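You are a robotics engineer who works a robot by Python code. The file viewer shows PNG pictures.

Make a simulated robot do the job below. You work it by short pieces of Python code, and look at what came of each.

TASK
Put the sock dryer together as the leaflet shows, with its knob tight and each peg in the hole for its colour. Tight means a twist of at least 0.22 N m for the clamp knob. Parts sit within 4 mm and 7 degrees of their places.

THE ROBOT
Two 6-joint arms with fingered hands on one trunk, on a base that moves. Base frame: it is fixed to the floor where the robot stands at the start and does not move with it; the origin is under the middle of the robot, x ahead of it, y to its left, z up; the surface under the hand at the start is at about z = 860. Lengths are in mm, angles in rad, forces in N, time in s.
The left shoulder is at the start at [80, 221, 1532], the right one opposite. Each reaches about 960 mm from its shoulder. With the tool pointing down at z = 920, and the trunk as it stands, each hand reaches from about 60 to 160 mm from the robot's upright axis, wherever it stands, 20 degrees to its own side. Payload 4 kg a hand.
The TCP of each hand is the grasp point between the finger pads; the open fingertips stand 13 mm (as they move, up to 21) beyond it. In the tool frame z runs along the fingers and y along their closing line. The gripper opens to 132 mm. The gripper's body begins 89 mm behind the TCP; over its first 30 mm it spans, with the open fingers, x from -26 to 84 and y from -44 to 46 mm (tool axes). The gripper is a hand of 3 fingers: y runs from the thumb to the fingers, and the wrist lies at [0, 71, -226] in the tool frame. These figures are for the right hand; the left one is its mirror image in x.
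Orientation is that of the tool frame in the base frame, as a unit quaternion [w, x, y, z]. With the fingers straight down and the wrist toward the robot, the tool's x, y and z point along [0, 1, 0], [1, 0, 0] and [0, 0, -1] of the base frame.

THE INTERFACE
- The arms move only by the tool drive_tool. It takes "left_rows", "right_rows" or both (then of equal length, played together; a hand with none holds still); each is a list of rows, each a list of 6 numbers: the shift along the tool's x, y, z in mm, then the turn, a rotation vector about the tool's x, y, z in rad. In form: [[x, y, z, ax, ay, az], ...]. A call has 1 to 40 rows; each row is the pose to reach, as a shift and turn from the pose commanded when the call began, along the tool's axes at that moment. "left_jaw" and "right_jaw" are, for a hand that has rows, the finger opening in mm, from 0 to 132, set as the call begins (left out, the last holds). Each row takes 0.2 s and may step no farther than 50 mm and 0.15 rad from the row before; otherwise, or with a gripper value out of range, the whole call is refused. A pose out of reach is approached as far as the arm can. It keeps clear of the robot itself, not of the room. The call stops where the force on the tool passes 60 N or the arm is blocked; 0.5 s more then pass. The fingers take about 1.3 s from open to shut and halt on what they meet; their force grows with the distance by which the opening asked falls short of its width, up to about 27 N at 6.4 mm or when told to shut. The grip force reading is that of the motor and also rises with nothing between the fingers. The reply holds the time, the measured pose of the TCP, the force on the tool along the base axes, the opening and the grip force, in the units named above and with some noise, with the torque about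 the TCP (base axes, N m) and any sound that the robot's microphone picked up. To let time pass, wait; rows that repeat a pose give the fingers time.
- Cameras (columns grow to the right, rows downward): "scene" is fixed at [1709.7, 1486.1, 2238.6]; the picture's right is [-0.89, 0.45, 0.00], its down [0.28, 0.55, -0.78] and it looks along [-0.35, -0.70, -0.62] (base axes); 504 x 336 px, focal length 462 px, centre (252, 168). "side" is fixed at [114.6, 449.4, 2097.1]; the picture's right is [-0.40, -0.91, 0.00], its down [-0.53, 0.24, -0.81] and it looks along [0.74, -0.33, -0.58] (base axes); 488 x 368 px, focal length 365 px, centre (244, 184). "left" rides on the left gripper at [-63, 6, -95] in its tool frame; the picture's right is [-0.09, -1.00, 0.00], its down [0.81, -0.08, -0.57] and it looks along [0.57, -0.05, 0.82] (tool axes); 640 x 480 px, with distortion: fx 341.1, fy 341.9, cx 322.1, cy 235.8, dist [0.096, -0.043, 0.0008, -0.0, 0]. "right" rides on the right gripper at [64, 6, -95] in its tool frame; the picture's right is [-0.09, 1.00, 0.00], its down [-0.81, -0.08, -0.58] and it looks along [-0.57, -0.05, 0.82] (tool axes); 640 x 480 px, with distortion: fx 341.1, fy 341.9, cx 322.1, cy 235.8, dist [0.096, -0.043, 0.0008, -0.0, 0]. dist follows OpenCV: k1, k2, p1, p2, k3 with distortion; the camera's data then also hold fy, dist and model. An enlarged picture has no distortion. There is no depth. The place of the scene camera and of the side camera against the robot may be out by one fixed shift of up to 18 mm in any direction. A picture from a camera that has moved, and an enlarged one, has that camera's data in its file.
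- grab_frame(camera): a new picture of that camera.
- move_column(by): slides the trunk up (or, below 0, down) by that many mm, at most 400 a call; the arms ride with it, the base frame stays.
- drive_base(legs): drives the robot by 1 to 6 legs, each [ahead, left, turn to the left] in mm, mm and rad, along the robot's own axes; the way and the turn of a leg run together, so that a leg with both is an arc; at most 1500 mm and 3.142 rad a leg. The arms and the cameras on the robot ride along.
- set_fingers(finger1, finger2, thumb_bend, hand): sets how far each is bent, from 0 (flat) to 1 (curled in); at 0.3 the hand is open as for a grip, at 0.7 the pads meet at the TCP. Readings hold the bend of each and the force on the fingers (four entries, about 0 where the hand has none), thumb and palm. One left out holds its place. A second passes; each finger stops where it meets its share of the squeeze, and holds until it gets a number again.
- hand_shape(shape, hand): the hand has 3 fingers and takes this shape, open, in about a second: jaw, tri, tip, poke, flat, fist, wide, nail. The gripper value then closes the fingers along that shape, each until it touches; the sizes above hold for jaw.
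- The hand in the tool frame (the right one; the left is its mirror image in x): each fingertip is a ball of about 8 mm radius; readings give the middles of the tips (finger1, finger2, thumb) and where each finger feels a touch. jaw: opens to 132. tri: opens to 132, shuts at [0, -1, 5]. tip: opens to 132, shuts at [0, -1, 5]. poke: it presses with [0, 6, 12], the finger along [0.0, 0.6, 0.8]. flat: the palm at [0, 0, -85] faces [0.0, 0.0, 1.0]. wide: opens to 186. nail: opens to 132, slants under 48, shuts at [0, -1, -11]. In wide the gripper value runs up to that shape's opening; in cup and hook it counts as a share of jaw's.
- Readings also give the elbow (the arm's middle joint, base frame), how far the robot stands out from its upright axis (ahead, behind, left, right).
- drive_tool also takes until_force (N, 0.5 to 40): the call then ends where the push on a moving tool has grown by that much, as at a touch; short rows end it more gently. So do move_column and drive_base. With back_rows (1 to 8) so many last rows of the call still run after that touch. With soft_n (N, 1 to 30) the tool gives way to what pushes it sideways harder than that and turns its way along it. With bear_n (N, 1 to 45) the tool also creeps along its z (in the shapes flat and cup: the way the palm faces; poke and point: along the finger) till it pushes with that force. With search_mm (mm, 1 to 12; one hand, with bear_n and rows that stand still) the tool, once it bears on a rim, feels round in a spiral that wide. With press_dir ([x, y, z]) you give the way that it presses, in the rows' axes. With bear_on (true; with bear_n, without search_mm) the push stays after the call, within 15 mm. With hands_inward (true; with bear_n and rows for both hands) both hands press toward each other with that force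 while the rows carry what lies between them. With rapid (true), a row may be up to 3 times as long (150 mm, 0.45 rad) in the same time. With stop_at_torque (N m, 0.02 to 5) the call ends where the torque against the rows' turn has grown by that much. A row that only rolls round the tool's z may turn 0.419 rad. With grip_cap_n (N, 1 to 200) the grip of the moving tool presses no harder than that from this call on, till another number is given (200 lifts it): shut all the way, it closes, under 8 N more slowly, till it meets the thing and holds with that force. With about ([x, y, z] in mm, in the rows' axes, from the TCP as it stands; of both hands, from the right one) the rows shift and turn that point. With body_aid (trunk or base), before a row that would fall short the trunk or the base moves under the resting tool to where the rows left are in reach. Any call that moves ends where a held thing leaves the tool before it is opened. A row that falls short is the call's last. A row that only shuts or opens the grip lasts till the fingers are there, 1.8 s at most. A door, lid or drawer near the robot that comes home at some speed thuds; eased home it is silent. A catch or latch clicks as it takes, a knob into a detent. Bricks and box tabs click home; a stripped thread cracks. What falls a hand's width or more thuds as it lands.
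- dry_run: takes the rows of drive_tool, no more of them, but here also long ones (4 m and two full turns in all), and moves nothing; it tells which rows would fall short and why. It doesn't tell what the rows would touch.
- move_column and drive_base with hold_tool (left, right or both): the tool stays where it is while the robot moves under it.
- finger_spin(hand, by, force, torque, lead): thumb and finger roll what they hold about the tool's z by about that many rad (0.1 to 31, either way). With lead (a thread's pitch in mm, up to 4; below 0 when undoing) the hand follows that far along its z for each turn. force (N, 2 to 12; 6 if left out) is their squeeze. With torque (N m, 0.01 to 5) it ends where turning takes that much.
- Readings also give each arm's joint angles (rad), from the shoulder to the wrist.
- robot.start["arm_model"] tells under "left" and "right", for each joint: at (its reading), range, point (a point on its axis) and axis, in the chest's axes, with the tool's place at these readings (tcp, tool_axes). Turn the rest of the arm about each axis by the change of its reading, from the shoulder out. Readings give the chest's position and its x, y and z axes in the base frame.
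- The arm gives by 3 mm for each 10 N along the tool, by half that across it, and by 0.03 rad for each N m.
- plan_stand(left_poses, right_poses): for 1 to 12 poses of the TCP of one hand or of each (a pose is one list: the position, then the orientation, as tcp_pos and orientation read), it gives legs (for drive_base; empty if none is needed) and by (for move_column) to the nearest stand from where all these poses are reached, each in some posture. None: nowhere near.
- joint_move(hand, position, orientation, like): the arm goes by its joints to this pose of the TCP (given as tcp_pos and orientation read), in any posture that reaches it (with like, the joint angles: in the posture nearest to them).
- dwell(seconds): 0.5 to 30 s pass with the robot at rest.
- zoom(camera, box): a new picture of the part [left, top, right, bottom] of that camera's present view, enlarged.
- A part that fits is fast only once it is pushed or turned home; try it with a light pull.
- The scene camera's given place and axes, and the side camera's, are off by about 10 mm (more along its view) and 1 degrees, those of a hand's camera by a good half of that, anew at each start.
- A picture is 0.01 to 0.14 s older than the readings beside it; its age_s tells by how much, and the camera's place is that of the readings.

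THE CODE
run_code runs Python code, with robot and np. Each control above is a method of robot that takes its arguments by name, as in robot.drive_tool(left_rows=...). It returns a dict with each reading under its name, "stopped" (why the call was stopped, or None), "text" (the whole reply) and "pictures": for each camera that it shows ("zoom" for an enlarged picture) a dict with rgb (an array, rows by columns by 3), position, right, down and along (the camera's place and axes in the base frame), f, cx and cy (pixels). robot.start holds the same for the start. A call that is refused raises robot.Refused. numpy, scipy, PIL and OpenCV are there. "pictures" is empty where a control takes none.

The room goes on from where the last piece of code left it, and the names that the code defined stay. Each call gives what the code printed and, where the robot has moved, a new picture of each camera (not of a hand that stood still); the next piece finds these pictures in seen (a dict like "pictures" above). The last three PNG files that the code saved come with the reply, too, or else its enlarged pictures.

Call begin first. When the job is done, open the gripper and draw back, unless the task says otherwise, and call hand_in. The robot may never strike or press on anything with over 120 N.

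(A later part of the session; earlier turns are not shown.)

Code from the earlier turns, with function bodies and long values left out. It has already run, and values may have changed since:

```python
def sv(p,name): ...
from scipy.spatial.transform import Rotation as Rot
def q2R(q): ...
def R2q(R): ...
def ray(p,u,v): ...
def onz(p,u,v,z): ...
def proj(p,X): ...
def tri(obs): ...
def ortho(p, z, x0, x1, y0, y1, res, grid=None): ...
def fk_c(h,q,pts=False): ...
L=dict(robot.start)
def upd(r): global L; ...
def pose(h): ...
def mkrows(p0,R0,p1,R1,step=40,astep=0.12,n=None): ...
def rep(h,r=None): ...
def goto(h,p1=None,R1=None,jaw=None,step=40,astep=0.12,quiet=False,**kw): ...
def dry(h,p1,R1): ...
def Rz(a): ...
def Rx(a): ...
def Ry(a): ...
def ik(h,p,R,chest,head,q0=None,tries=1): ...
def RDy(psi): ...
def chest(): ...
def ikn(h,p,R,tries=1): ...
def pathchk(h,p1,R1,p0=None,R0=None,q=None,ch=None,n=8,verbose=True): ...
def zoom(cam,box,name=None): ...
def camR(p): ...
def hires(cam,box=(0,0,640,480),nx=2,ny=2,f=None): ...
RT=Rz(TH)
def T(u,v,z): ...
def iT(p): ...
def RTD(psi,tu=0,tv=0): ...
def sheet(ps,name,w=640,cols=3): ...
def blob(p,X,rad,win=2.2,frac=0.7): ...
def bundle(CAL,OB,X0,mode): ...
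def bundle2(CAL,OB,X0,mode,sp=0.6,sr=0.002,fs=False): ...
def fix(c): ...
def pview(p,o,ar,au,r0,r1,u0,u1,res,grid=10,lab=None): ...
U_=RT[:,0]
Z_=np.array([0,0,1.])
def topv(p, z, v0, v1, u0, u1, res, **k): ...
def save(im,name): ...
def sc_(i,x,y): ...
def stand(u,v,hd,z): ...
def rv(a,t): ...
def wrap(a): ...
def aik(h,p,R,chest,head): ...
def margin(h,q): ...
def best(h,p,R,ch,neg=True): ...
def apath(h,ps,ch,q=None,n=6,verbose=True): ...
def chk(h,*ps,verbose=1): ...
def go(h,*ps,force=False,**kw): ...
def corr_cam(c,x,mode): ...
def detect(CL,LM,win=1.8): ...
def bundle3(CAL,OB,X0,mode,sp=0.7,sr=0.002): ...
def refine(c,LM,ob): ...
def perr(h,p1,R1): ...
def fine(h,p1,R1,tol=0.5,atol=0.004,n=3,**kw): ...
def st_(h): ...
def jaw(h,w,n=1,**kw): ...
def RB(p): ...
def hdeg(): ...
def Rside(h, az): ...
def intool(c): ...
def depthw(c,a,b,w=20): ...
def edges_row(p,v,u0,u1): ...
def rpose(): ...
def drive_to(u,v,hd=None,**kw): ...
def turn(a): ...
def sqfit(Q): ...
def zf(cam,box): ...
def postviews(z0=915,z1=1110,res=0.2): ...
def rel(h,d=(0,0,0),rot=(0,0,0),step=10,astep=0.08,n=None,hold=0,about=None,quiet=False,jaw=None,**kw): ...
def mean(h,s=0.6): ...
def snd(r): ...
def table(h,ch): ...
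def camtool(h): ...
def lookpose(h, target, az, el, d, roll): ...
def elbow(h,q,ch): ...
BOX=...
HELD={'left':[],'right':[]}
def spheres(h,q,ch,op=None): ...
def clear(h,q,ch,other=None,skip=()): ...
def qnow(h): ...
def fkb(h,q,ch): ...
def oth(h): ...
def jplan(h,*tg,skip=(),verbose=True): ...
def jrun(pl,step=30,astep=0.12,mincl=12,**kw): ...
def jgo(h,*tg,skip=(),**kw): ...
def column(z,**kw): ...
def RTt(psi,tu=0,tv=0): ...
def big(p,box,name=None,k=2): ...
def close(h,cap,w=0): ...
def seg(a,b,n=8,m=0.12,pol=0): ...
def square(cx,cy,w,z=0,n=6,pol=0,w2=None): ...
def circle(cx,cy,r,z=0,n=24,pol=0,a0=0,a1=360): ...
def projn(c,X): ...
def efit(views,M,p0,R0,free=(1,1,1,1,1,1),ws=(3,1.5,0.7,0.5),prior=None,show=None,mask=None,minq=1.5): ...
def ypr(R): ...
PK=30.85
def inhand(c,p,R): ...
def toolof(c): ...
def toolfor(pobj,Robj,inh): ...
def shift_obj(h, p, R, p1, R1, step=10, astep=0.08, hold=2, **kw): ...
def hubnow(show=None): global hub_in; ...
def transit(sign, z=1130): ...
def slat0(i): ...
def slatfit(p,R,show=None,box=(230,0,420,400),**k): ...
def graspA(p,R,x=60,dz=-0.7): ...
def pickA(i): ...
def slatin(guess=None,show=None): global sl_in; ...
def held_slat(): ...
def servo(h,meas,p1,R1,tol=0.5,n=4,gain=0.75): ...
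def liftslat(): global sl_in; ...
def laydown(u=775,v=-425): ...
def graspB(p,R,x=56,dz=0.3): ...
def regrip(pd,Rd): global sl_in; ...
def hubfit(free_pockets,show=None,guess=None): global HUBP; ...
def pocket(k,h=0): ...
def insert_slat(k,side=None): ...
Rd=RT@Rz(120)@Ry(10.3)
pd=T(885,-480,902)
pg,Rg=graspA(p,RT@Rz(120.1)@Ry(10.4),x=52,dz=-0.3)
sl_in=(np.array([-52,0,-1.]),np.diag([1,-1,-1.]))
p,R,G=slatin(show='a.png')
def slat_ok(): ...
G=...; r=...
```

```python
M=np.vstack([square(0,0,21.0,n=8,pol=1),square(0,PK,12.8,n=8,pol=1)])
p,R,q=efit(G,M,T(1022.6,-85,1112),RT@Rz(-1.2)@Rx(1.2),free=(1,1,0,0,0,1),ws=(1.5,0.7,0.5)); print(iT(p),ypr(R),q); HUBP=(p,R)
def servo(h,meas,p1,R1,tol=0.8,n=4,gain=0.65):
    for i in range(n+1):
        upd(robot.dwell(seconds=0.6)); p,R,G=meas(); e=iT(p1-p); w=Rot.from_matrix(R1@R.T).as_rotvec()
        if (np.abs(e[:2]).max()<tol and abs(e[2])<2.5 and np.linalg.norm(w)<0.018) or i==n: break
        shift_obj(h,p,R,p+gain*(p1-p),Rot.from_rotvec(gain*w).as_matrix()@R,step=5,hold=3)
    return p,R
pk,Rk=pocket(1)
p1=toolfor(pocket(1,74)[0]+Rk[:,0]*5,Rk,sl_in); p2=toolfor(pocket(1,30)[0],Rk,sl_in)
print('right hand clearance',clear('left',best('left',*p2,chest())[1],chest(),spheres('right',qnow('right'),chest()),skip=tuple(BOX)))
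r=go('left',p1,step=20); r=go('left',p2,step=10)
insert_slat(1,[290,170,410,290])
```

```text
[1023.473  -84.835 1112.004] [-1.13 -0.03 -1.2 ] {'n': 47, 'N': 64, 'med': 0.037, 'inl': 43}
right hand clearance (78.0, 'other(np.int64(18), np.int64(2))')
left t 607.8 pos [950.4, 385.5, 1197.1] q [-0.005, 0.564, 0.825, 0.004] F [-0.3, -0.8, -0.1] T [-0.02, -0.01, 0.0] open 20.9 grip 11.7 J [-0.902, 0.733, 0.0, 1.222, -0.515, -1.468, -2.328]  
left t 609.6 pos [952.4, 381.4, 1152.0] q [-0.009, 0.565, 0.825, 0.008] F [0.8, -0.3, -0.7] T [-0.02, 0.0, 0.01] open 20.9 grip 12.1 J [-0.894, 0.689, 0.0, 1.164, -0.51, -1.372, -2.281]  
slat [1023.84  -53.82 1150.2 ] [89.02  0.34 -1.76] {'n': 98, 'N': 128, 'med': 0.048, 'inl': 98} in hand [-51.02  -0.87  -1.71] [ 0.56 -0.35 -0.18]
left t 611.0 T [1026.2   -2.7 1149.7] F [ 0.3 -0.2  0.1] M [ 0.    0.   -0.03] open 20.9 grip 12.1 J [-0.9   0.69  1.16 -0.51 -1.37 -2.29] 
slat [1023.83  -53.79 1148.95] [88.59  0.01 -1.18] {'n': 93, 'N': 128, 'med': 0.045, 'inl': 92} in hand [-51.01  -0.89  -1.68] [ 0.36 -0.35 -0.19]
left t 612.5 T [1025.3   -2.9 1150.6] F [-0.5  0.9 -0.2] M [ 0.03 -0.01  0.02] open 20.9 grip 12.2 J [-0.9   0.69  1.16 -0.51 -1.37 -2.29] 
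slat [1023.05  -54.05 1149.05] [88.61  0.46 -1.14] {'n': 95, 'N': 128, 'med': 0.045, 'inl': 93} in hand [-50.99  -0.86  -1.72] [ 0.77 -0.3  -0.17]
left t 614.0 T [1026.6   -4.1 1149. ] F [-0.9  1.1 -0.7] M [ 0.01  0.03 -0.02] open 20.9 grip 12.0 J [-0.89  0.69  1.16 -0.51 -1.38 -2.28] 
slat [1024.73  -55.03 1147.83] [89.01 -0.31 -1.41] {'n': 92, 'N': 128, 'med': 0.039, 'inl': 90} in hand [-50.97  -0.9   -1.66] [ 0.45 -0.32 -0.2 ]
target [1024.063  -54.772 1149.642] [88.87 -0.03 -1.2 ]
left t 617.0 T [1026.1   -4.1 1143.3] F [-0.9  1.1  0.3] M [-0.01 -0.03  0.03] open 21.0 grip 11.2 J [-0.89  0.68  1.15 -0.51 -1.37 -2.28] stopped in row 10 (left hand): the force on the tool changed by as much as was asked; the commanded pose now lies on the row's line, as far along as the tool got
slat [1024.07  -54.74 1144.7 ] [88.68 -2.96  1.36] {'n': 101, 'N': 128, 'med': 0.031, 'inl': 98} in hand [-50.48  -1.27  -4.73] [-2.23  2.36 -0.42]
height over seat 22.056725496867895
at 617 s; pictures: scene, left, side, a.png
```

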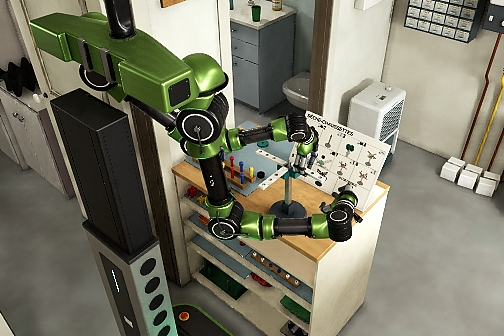

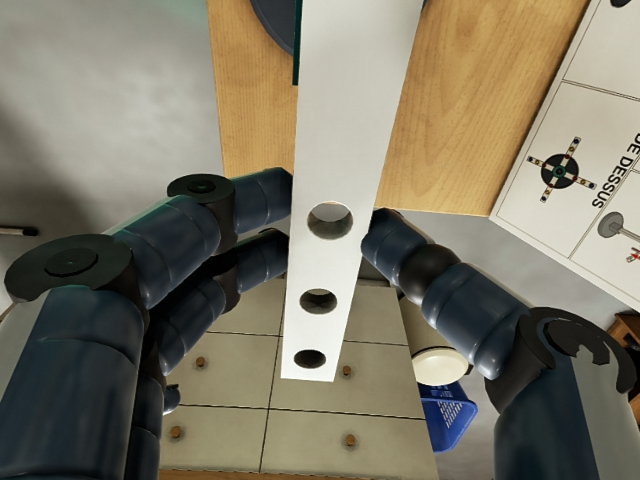

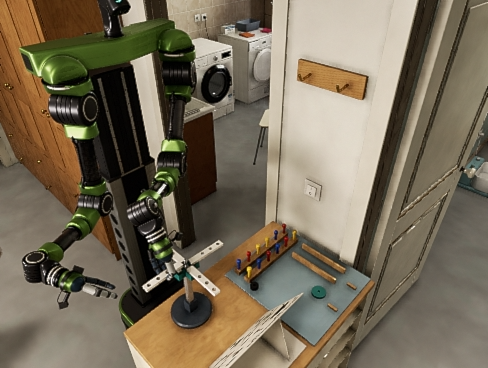

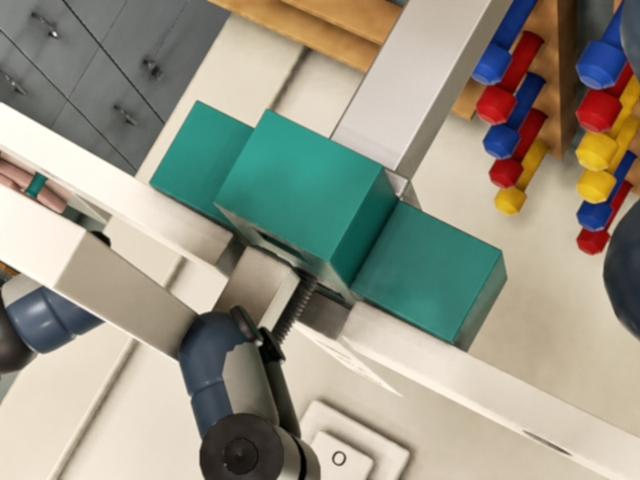

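```python
Z0=zf('right',[305,205,365,260])
rel('left',(0,0,4),step=2,hold=3); p,R,G=slatin()
Z1=zf('right',[305,205,365,260])
Z2=zf('left',[250,0,450,130])
save(np.hstack([Z0['rgb'][::-1,::-1],Z1['rgb'][::-1,::-1]]),'a.png'); sv(Z2,'b.png')
save(np.hstack([pview(z,T(0,-48.5,0),U_,Z_,1000,1050,1095,1135,0.08,grid=5,lab=5) for z in (Z0,Z1)]),'c.png')
```

```text
left t 618.3 T [1028.5   -4.7 1146.3] F [-0.1 -0.3  0. ] M [-0.01 -0.02 -0.04] open 20.9 grip 12.2 J [-0.89  0.69  1.16 -0.51 -1.37 -2.28] 
slat [1025.93  -55.57 1146.2 ] [88.85 -3.04 -0.53] {'n': 95, 'N': 128, 'med': 0.031, 'inl': 95} in hand [-50.94  -1.25  -2.88] [-2.33  0.51 -0.34]
at 618 s; pictures: scene, left, side, a.png, b.png, c.png
```

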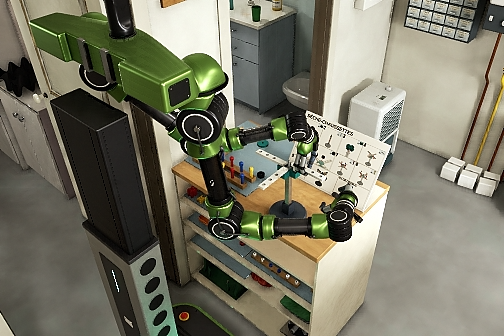

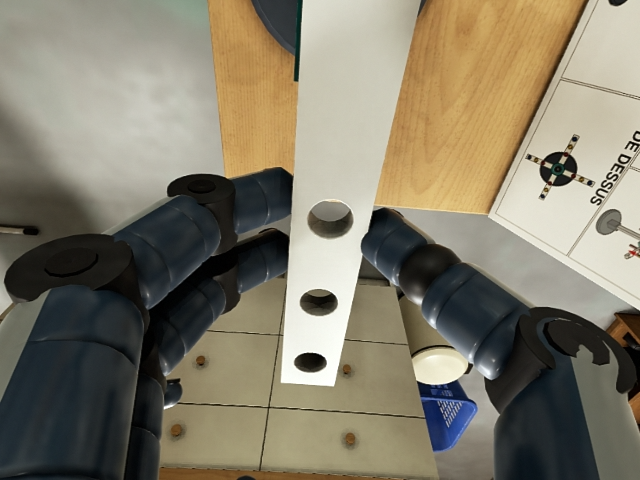

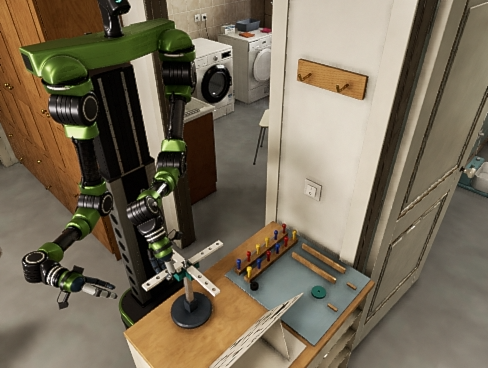

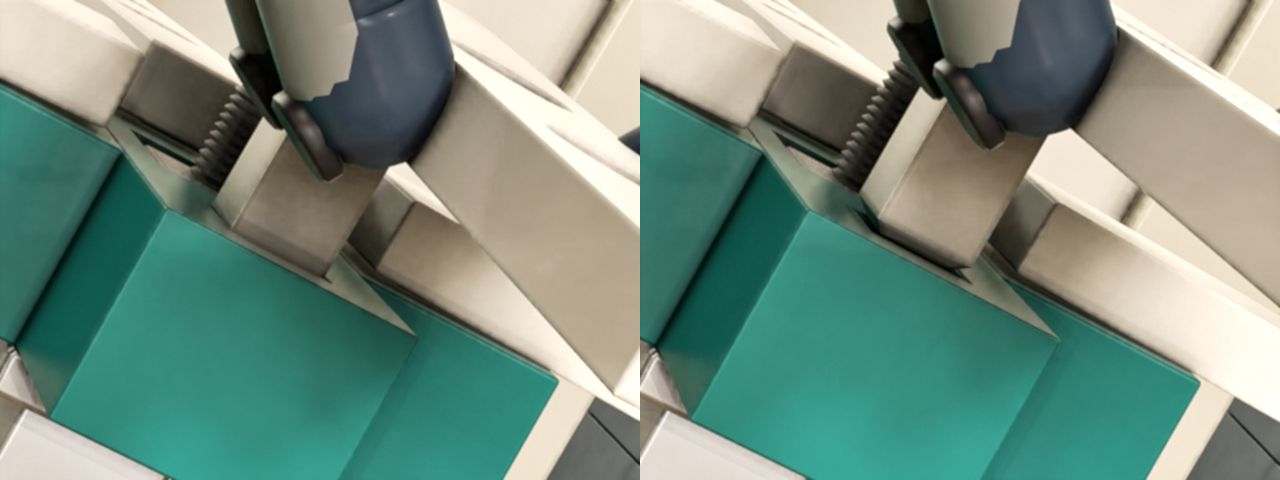

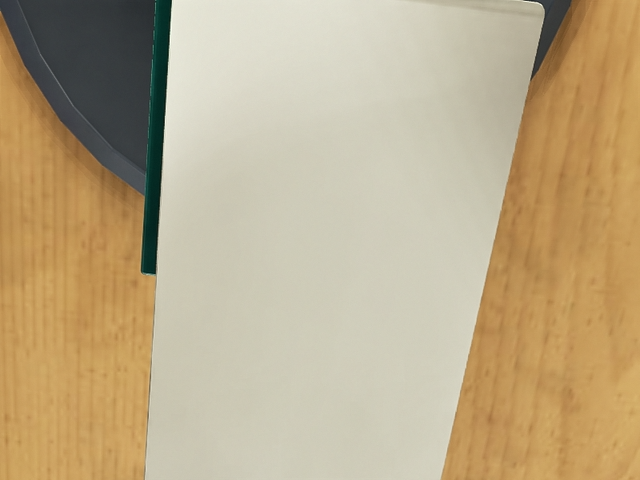

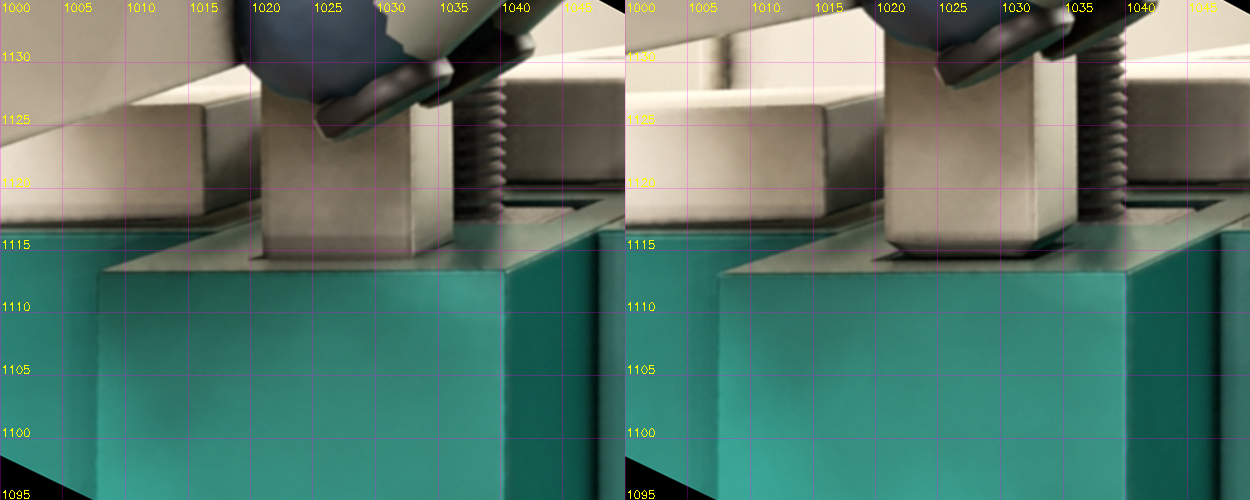

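```python
rel('left',(-0.4,0,-3),step=1,hold=2); p,R,G=slatin()
rel('left',(0,0,-3),step=1,hold=2); mean('left'); p,R,G=slatin()
Z1=zf('right',[305,205,365,260]); save(pview(Z1,T(0,-48.5,0),U_,Z_,1000,1050,1095,1135,0.08,grid=5,lab=5),'a.png')
```

```text
left t 619.5 T [1026.4   -5.1 1142.8] F [-0.5  0.3  0.5] M [-0.02  0.01  0.01] open 20.9 grip 12.8 J [-0.89  0.69  1.15 -0.51 -1.36 -2.28] 
slat [1023.77  -55.99 1142.38] [88.88 -0.64 -0.63] {'n': 96, 'N': 128, 'med': 0.041, 'inl': 96} in hand [-51.    -1.22  -2.46] [ 0.15  0.39 -0.36]
left t 620.6 T [1026.6   -4.2 1141.6] F [-0.5 -0.7 -0.3] M [-0.01  0.    0.  ] open 20.9 grip 11.5 J [-0.89  0.68  1.14 -0.51 -1.36 -2.28] 
left T [1026.9   -4.2 1141.4] meanF [ 0.32  0.38 -0.51] M [-0.03 -0.02 -0.02]
slat [1024.32  -55.25 1141.38] [88.97 -3.57 -0.58] {'n': 102, 'N': 128, 'med': 0.038, 'inl': 94} in hand [-50.79  -1.22  -2.94] [-2.79  0.48 -0.29]
at 621 s; pictures: scene, left, side, a.png
```

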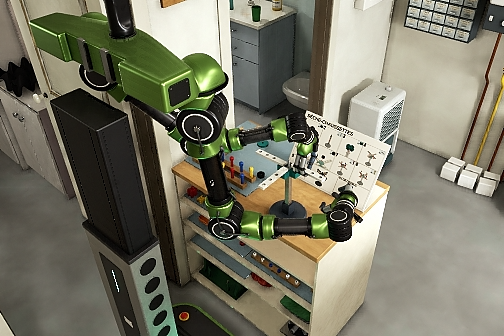

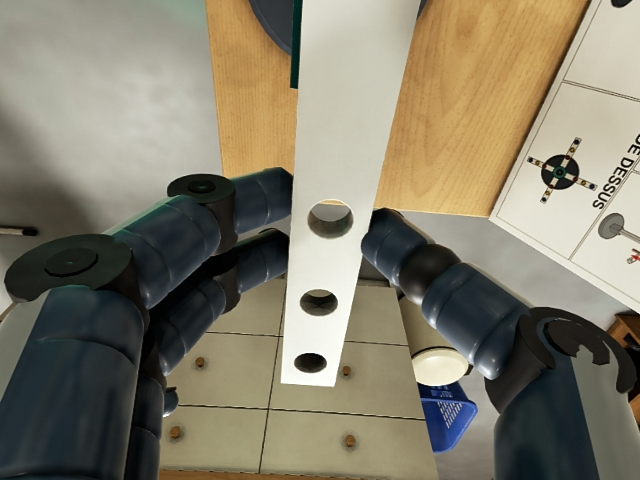

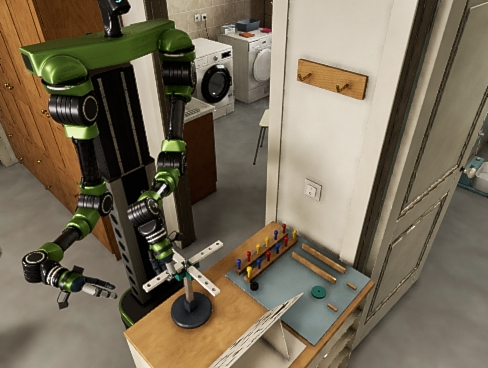

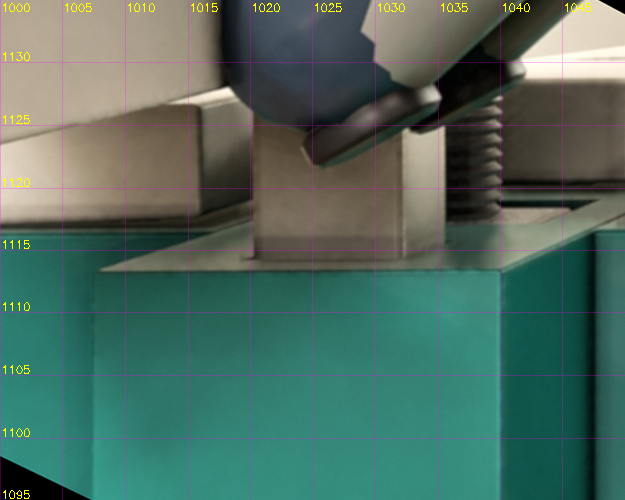

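```python
r=rel('left',(0,0.4,-20.5),step=1.2,until_force=3.5); p,R,G=slatin(); mean('left')
sv(zf('right',[280,170,400,290]),'a.png')
```

```text
left t 625.2 T [1025.8   -4.2 1120.4] F [1.1 1.3 1. ] M [-0.04 -0.01 -0.01] open 21.0 grip 11.9 J [-0.89  0.68  1.09 -0.52 -1.31 -2.25] 
slat [1023.52  -54.49 1121.59] [88.79 -0.27  0.87] {'n': 101, 'N': 128, 'med': 0.048, 'inl': 101} in hand [-50.79  -1.25  -4.06] [ 0.44  1.94 -0.42]
left T [1026.    -4.1 1120.3] meanF [-0.14  0.91  1.66] M [-0.01  0.05  0.02]
at 626 s; pictures: scene, left, side, a.png
```

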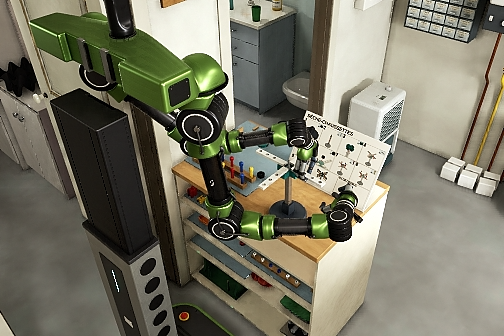

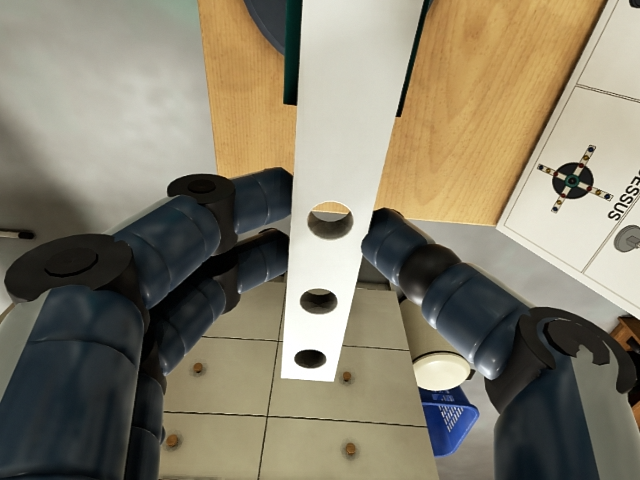

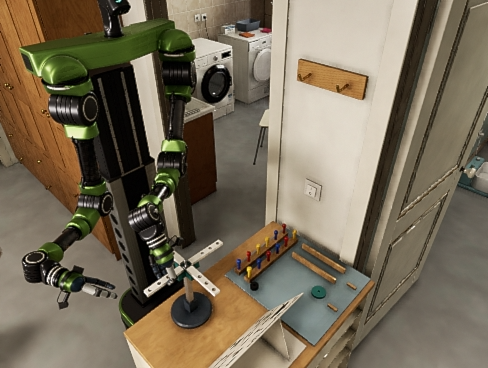

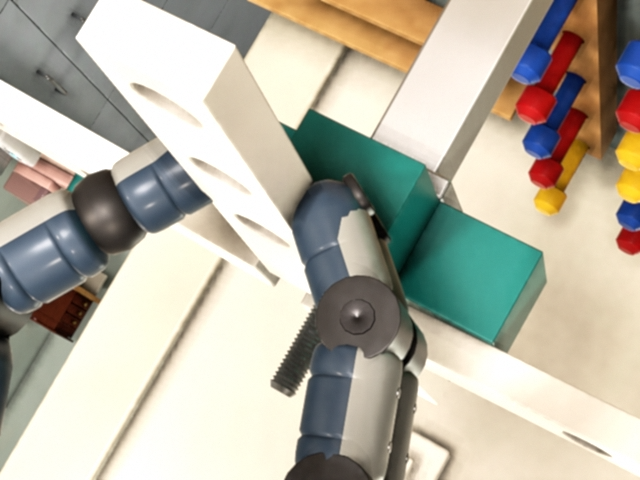

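```python
rel('left',(0,1.0,0.5),hold=1)
jaw('left',44); HELD['left']=[]
rel('left',(0,0,65),step=8)
BOX['S+v']=[1006,1042,-68,84,1095,1126]; BOX['S-v']=[1006,1042,-250,-96,1095,1126]
jgo('left',(T(1000,-60,1250),RTD(20)),left_jaw=110); upd(robot.dwell(seconds=0.6))
sv(hires('left',(60,0,580,330),2,1),'a.png')
```

```text
left t 626.3 T [1025.5   -3.7 1120.6] F [0.3 0.6 1.5] M [-0.02 -0.03  0.  ] open 20.9 grip 12.0 J [-0.89  0.68  1.09 -0.52 -1.31 -2.24] 
left t 627.5 T [1025.6   -4.  1120.5] F [-0.6 -0.9  0. ] M [-0.02 -0.02 -0.03] open 43.9 grip 0.2 J [-0.89  0.68  1.09 -0.52 -1.31 -2.24] 
left t 629.8 T [1026.8   -3.1 1184.9] F [0.3 0.3 0.4] M [-0.02  0.01 -0.03] open 44.2 grip 0.0 J [-0.9   0.72  1.22 -0.5  -1.45 -2.32] 
  -> [-0.82  0.77  1.29 -0.64 -1.71 -2.18] clear (45.0, 'S+v2') margin 0.3 zmin 1184
left t 631.0 T [1000.7  -60.9 1247.9] F [ 0.   0.6 -0.3] M [0. 0. 0.] open 110.2 grip 0.2 J [-0.83  0.77  1.31 -0.64 -1.73 -2.19]
at 632 s; pictures: scene, left, side, a.png
```

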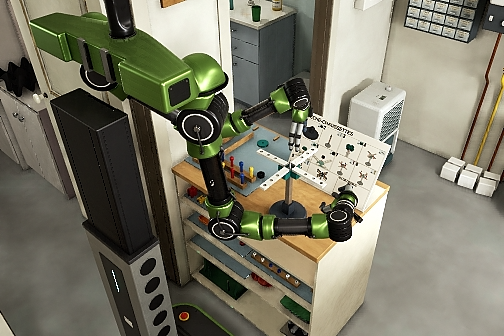

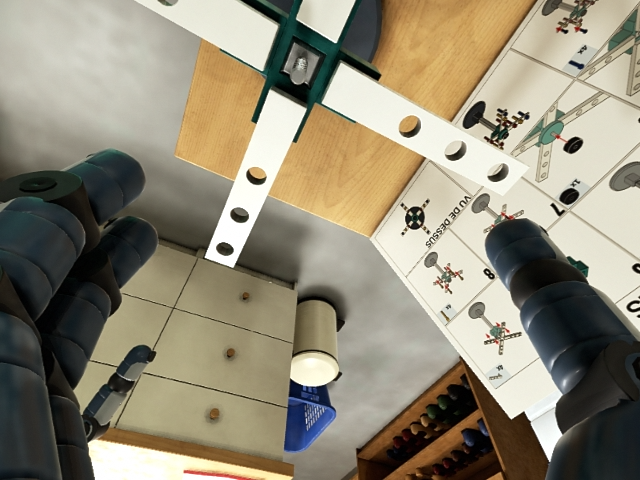

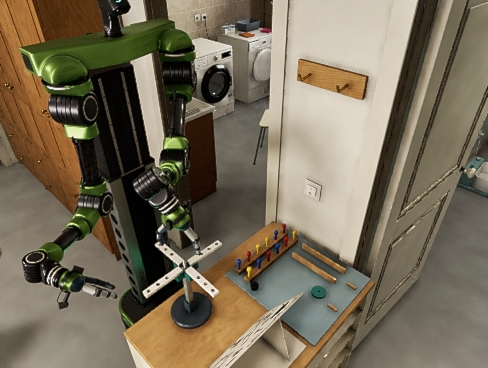

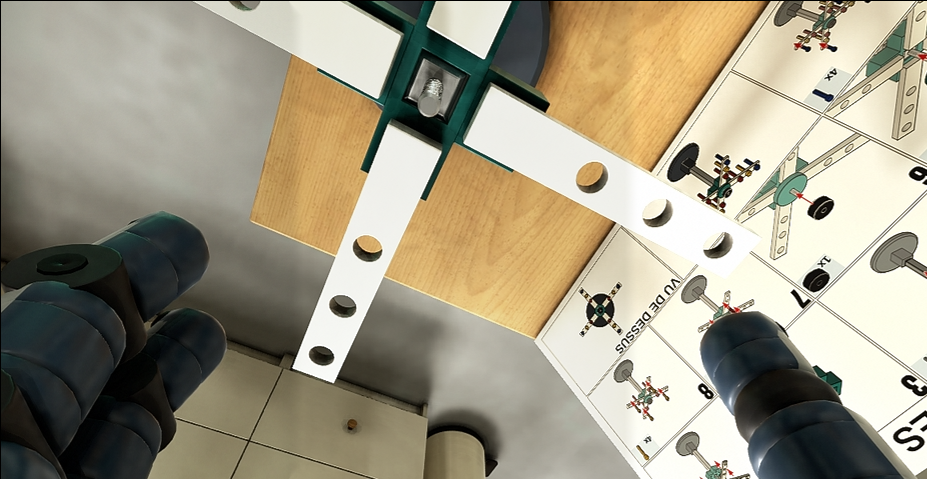

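```python
r=jgo('left',(T(1000,-300,1220),RTD(20)),transit(-1,1150),left_jaw=72)
if r:
    drive_to(1446,-180)
    for sz in (1400,1430,1460):
        ch=(chest()[0]+[0,0,sz-L['chest position'][2]],chest()[1]); print(sz,[round(best('left',T(712,-482,z),RTD(45),ch)[0],2) for z in (882,960)],clear('right',qnow('right'),ch))
    column(1420)
    r=jgo('left',(T(712,-482,960),RTD(45)))
    fine('left',T(712,-482,925),RTD(45),n=0); upd(robot.dwell(seconds=0.6))
    Gd=zf('left',[200,20,460,260]); save(topv(Gd,879,-522,-442,672,752,0.12,grid=5,lab=10),'a.png'); sv(Gd,'b.png')
```

```text
-> [-0.46  0.39  1.88 -0.48 -1.72 -2.55] clear (74.0, 'stud0') margin 0.29 zmin 1220
  -> [-0.01  0.19  1.93 -0.34 -1.51 -2.69] clear (81.0, 'S-v0') margin 0.31 zmin 1150
left t 635.5 T [1002.1 -511.7 1151.1] F [ 0.4 -0.4  1.2] M [0.01 0.04 0.02] open 71.1 grip 0.0 J [-0.02  0.19  1.96 -0.33 -1.52 -2.69] 
robot [1445.7 -181.8 -180. ] None stands out [627.0, 290.0, 327.0, 606.0]
1400 [np.float64(0.6), np.float64(0.61)] (85.0, 'table1')
1430 [np.float64(0.48), np.float64(0.65)] (108.0, 'table3')
1460 [np.float64(0.31), np.float64(0.66)] (132.0, 'table3')
chest 1420.7 None
  -> [ 0.05  0.69  1.07 -0.47 -1.25 -2.37] clear (37.0, 'pegs1') margin 0.63 zmin 960
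left t 642.1 T [ 714.  -481.3  961.1] F [0.  0.1 0.3] M [-0.01  0.02 -0.01] open 71.2 grip 0.1 J [ 0.04  0.67  1.13 -0.47 -1.27 -2.38] 
left t 642.8 T [ 711.2 -484.9  926.9] F [ 0.4 -0.3  0.3] M [0.02 0.05 0.  ] open 71.2 grip 0.1 J [ 0.05  0.66  1.03 -0.48 -1.18 -2.34]
at 643 s; pictures: scene, right, left, side, a.png, b.png
```

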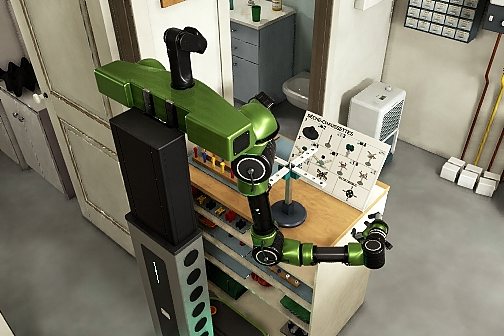

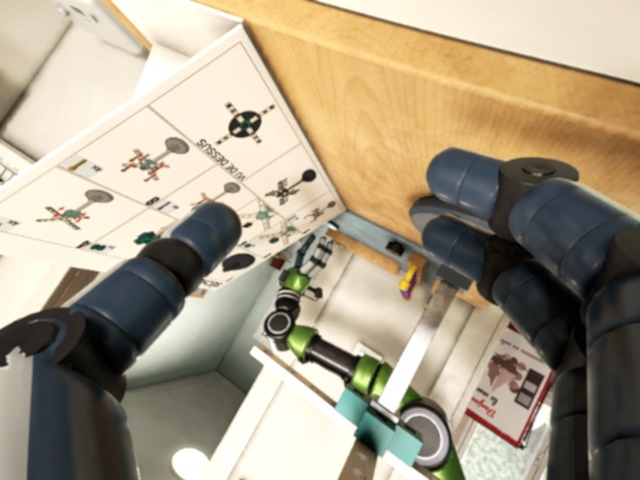

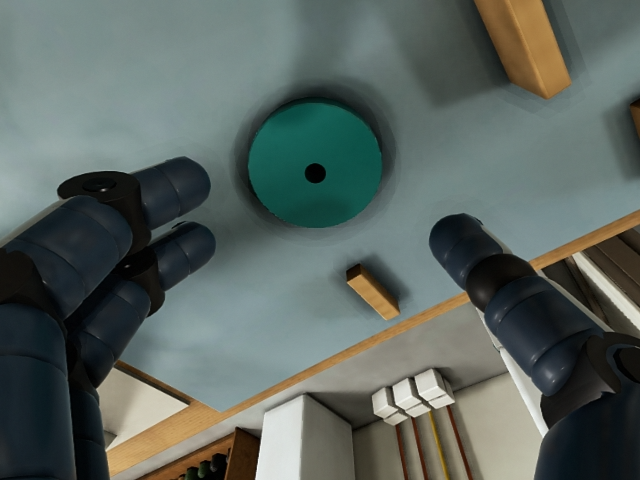

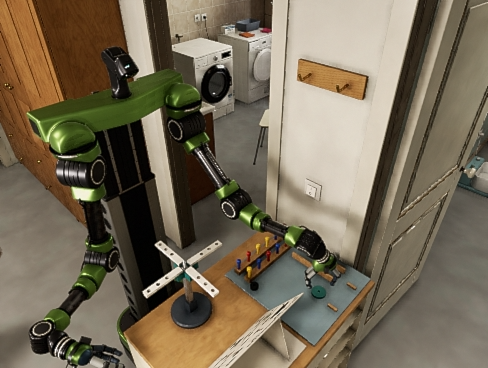

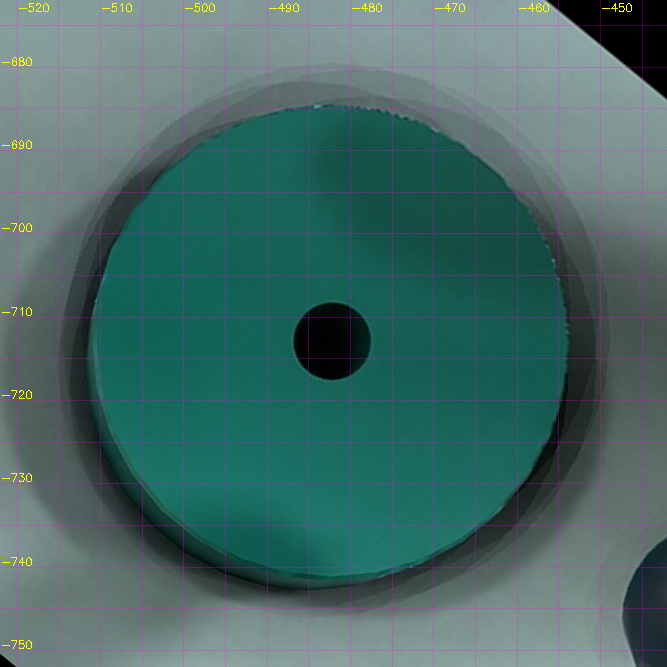

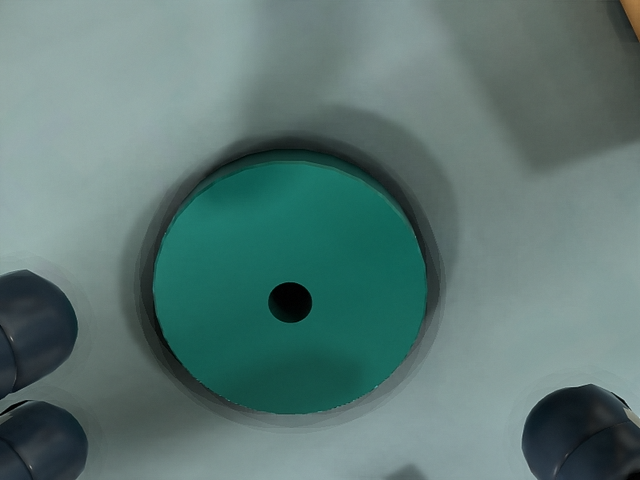

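```python
MD=np.vstack([circle(0,0,28.1,n=48),circle(0,0,4.6,n=16,pol=1)])
def discfit(p,R,show=None,free=(1,1,1,1,1,0),box=(170,60,480,380),ws=(3,1.5,0.7,0.5)):
    G=zf('left',box); p,R,q=efit(G,MD,p,R,show=show,free=free,ws=ws); ih=inhand(G,p,R); print('disc',iT(p).round(2),ypr(R)[1:],q,'in hand',ih[0].round(2),np.degrees(ih[1][:2,2]).round(1)); return p,R,G
fine('left',T(713,-482.2,895)-RTD(45)[:,1]*1.1,RTD(45),n=0,step=8,jaw=68); upd(robot.dwell(seconds=0.6))
p,R,G=discfit(T(713,-482.2,879),RT,free=(1,1,1,0,0,0))
ih=inhand(G,p,R)[0]; e=pose('left')[1]@np.array([ih[0],ih[1]-1.1,0])
rel('left',iT(0.7*e)+[0,0,-4],hold=2)
r=rel('left',(0,0,-14),step=0.8,until_force=3); mean('left'); print(L['left_fingertips'],L['left_finger forces'])
p,R,G=discfit(p,RT,free=(1,1,1,0,0,0),show='a.png')
```

```text
left t 644.9 T [ 713.1 -482.1  889.7] F [0.6 0.5 0.3] M [0.02 0.02 0.  ] open 67.3 grip 0.0 J [ 0.04  0.67  0.92 -0.51 -1.09 -2.28] 
disc [ 713.48 -482.45  878.9 ] [0. 0.] {'n': 52, 'N': 64, 'med': 0.073, 'inl': 46} in hand [-1.99  0.39  8.82] [-0.1  0.1]
left t 646.2 T [ 714.  -482.4  885.6] F [-1.  -0.8  0.6] M [ 0.   -0.02 -0.02] open 67.3 grip 0.0 J [ 0.04  0.67  0.91 -0.51 -1.08 -2.27] 
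left t 648.3 T [ 712.7 -481.5  881.6] F [ 0.1 -0.7  0.5] M [-0.    0.02  0.  ] open 68.0 grip 0.1 J [ 0.04  0.67  0.89 -0.51 -1.07 -2.27] stopped in row 8 (left hand): the force on the tool changed by as much as was asked; the commanded pose now lies on the row's line, as far along as the tool got
left T [ 712.9 -481.2  881.7] meanF [0.03 0.58 0.3 ] M [0.01 0.02 0.  ]
[[-11.8, 40.5, 4.2], [12.1, 41.9, 5.6], [-0.5, -43.3, 3.8]] [0.0, 0.1, 0.1, 0.0, 0.1, 0.0]
disc [ 712.84 -481.66  878.02] [0. 0.] {'n': 57, 'N': 64, 'med': 0.042, 'inl': 53} in hand [0.01 0.5  1.97] [0.  0.1]
at 649 s; pictures: scene, left, side, a.png
```

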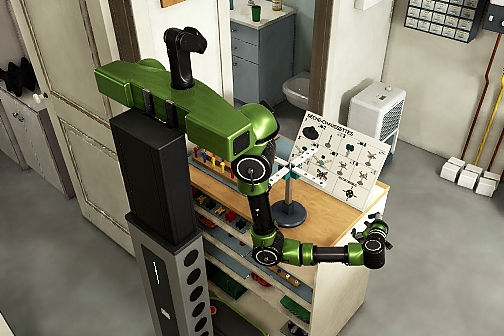

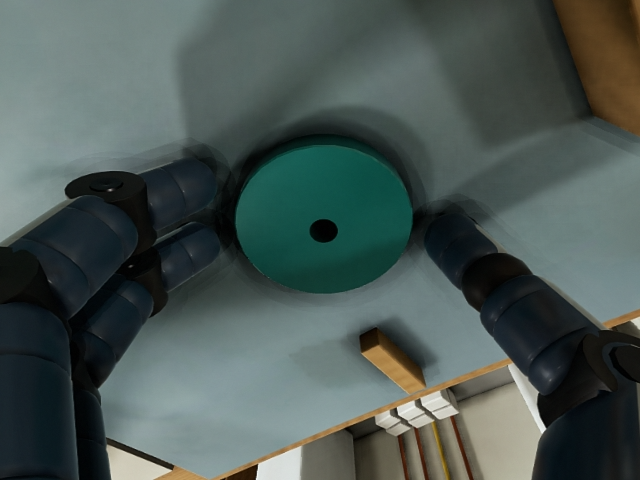

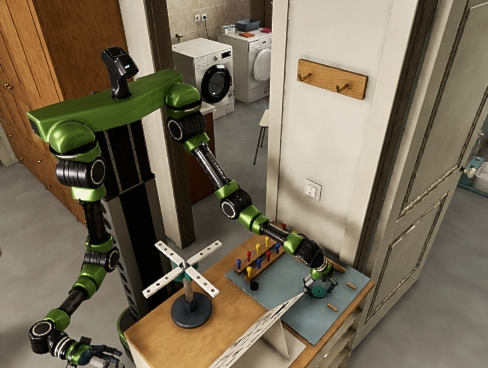

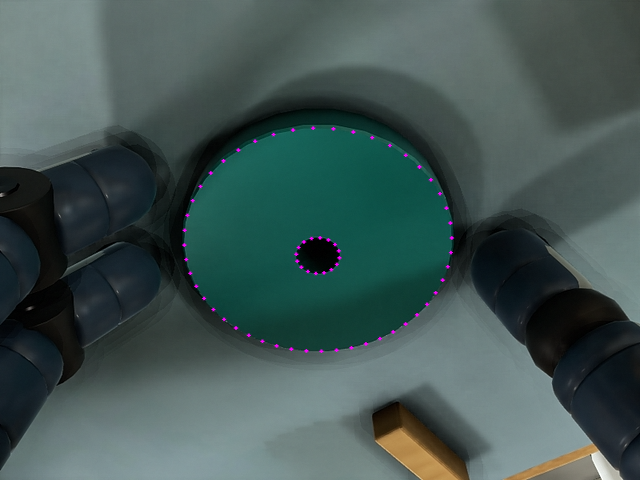

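```python
r=upd(robot.drive_tool(left_rows=[[0]*6]*3,bear_n=2)); st_('left')
r=upd(robot.drive_tool(left_rows=[[0]*6]*8,left_jaw=0,grip_cap_n=10,bear_n=2)); st_('left'); print(L['left_fingertips'],L.get('left_touch'),L['left_finger forces'])
p,R,G=discfit(p,RT)
rel('left',(0,0,12),step=3,hold=4); print(L['left_fingertips'],L.get('left_touch'),L['left_finger forces'])
p,R,G=discfit(p+[0,0,10],RT,show='a.png')
```

```text
left t 649.9 T [ 712.6 -481.4  881.4] F [-0.   0.4  2.1] M [ 0.03 -0.03 -0.03] open 68.1 grip 0.1 J [ 0.04  0.67  0.89 -0.51 -1.06 -2.27] 
left t 651.8 T [ 712.  -482.7  882.5] F [ 0.6 -0.   2.4] M [ 0.05 -0.05  0.02] open 51.1 grip 10.3 J [ 0.04  0.67  0.88 -0.52 -1.06 -2.26] 
[[-11.8, 34.3, 4.8], [11.9, 33.4, 5.0], [0.5, -34.4, 4.1]] [[-10.3, 27.9, 6.9], [9.8, 29.3, 5.2], [0.2, -26.3, 4.4]] [6.2, 5.6, 0.0, 0.1, 9.6, 0.0]
disc [ 713.74 -481.98  879.41] [-0.37 -0.61] {'n': 47, 'N': 64, 'med': 0.08, 'inl': 41} in hand [-0.9   1.72  0.82] [-0.2 -0.5]
left t 653.7 T [ 713.8 -481.9  894.1] F [ 0.1 -0.1 -0.1] M [ 0.06 -0.02 -0.02] open 51.0 grip 9.7 J [ 0.04  0.66  0.94 -0.5  -1.1  -2.29] 
[[-11.8, 34.3, 4.8], [11.9, 33.4, 5.0], [0.5, -34.4, 4.1]] [[-9.4, 27.0, 5.7], [8.7, 28.2, 4.6], [0.2, -26.5, 4.8]] [5.1, 4.6, 0.0, 0.1, 9.6, 0.0]
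disc [ 714.84 -481.84  892.02] [0.   0.91] {'n': 50, 'N': 64, 'med': 0.054, 'inl': 43} in hand [-1.29  2.08  0.56] [0.6 0.7]
at 654 s; pictures: scene, left, side, a.png
```

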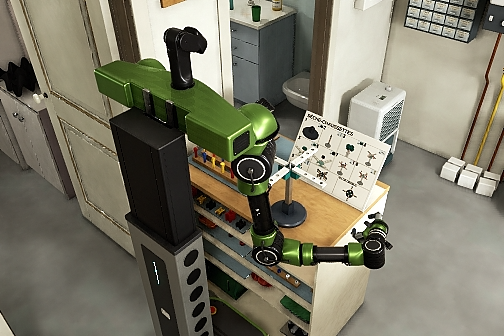

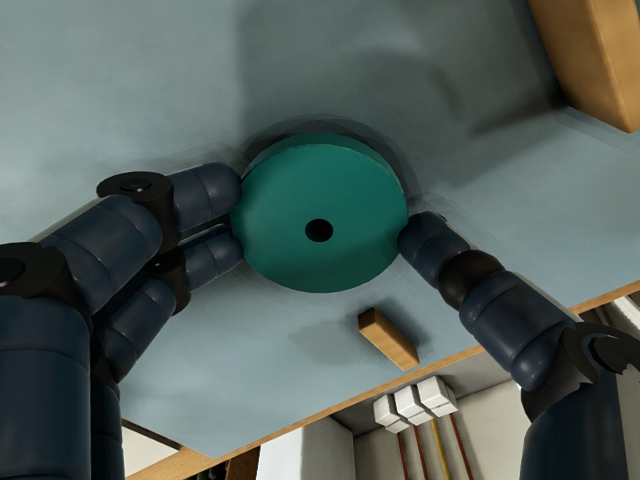

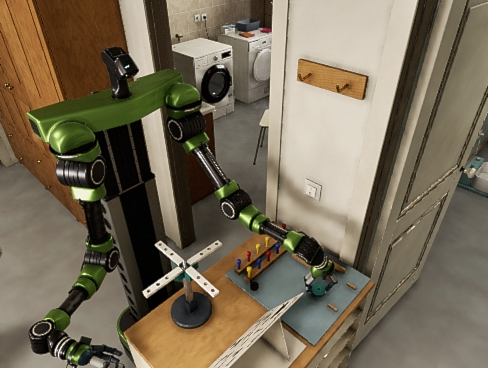

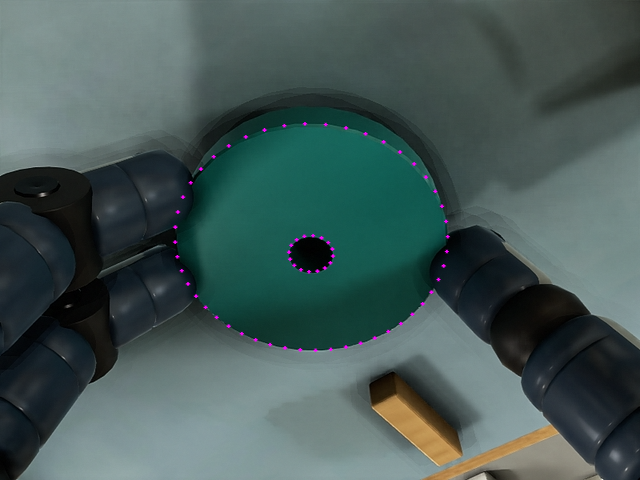

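```python
print(BOX)
print(HELD)
print(st_('left'),st_('right'),rpose())
```

```text
{'table': [575, 1125, -693, 155, 0, 870], 'wall': [540, 1140, -900, -712, 0, 2500], 'pegs': [950, 1031, -650, -333, 870, 941], 'leaf1': [610, 810, -268, 158, 870, 930], 'leaf2': [610, 775, -268, 158, 870, 1000], 'leaf3': [610, 735, -268, 158, 870, 1080], 'leaf4': [610, 690, -268, 158, 870, 1165], 'post': [1007, 1042, -100, -64, 870, 1088], 'stud': [1012, 1036, -94, -70, 1088, 1148], 'base': [950, 1100, -157, -7, 870, 880], 'hub': [978, 1070, -128, -36, 1080, 1112], 'frame': [540, 690, -900, -695, 0, 2500], 'frame2': [1060, 1160, -900, -695, 0, 2500], 'switch': [888, 975, -720, -688, 1108, 1195], 'S+u': [1040, 1192, -98, -68, 1095, 1124], 'knob': [898, 936, -365, -325, 870, 892], 'disc': [683, 741, -511, -453, 870, 880], 'S-u': [860, 1010, -98, -66, 1095, 1126], 'rails': [685, 915, -645, -555, 870, 896], 'S-v': [1006, 1042, -250, -96, 1095, 1126], 'S+v': [1006, 1042, -68, 84, 1095, 1126]}
{'left': [], 'right': []}
left t 653.7 T [ 713.8 -481.9  894.1] F [ 0.1 -0.1 -0.1] M [ 0.06 -0.02 -0.02] open 51.0 grip 9.7 J [ 0.04  0.66  0.94 -0.5  -1.1  -2.29] 
right t 653.7 T [979.  236.6 977.2] F [-0.7 -0.1  0.2] M [0.02 0.   0.  ] open 59.8 grip 0.0 J [ 1.01  0.02  1.72  1.46 -1.39  2.41] 
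None None [1445.667 -181.794 -179.964]
at 654 s; pictures: none, as the robot has not moved
```

```python
BOX.pop('disc',None)
print(iT(p),ypr(R))
INH=inhand(G,p,R); print(INH[0])
rel('left',(0,0,70),step=15,hold=2)
pt,Rt=pose('left'); p,R,G=discfit(pt+Rt@INH[0],Rt@INH[1],show='d.png'); INH=inhand(G,p,R)
HELD['left']=[((18,0,5),14),((-20,0,5),14)]
```

```text
[ 714.842 -481.837  892.021] [-0.    0.    0.91]
[-1.291  2.076  0.557]
left t 655.2 T [ 712.  -482.7  964.1] F [-0.2 -0.6 -0.2] M [ 0.02 -0.04  0.02] open 51.0 grip 9.6 J [ 0.04  0.67  1.13 -0.47 -1.27 -2.39] 
disc [ 714.04 -482.12  961.11] [0.06 0.98] {'n': 51, 'N': 64, 'med': 0.05, 'inl': 47} in hand [-1.3   2.07  0.52] [0.7 0.7]
at 655 s; pictures: scene, left, side, d.png
```

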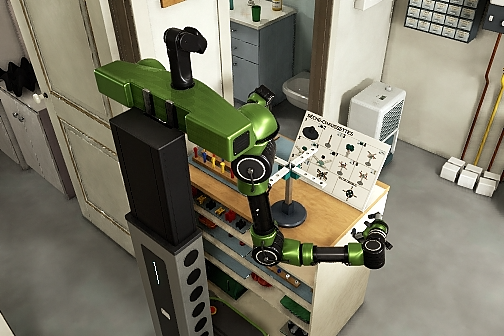

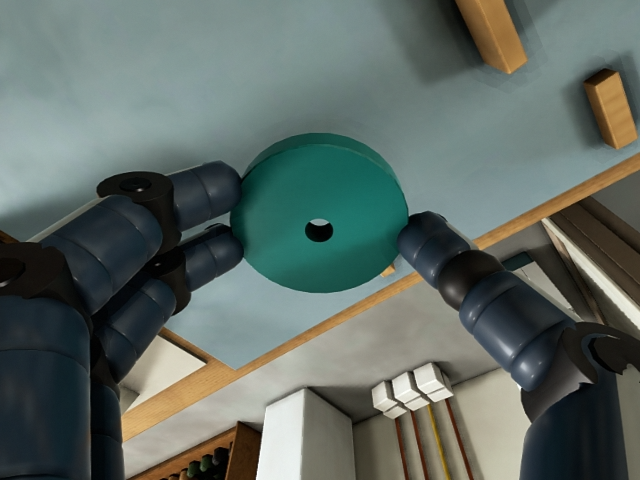

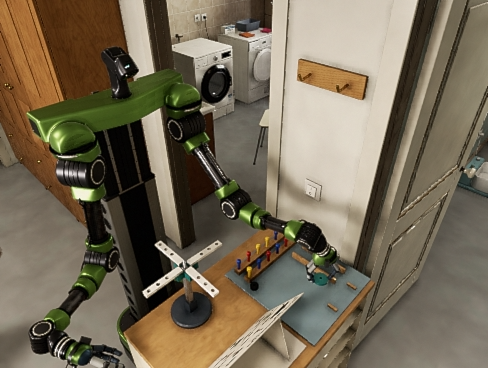

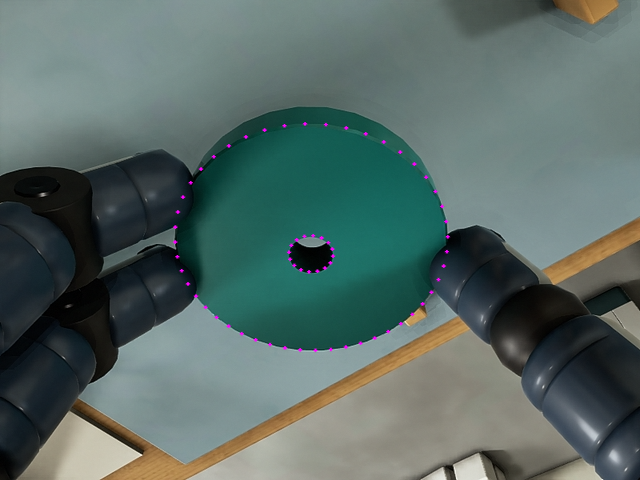

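```python
r=jgo('left',transit(-1,1030))
if r is not None:
    column(1585); st_('left')
    pt,Rt=pose('left'); p,R,G=discfit(pt+Rt@INH[0],Rt@INH[1]); INH=inhand(G,p,R)
```

```text
-> [-0.01  0.26  1.99 -0.33 -1.63 -2.73] clear (71.0, 'rails2') margin 0.27 zmin 964
left t 657.3 T [ 886.3 -429.6 1031.2] F [ 0.   0.  -0.5] M [ 0.01 -0.01  0.01] open 51.0 grip 10.0 J [-0.03  0.26  2.   -0.34 -1.64 -2.72] 
chest 1585.5 None
left t 659.7 T [ 886.6 -429.3 1194. ] F [-1.1  0.9 -0.8] M [-0.02 -0.   -0.01] open 51.0 grip 10.6 J [-0.03  0.26  2.   -0.34 -1.64 -2.72] 
disc [ 888.21 -428.31 1191.87] [-0.61  1.21] {'n': 52, 'N': 64, 'med': 0.052, 'inl': 44} in hand [-0.65  1.92  0.88] [1.3 0.5]
at 660 s; pictures: scene, right, left, side, 799_zoom.png
```

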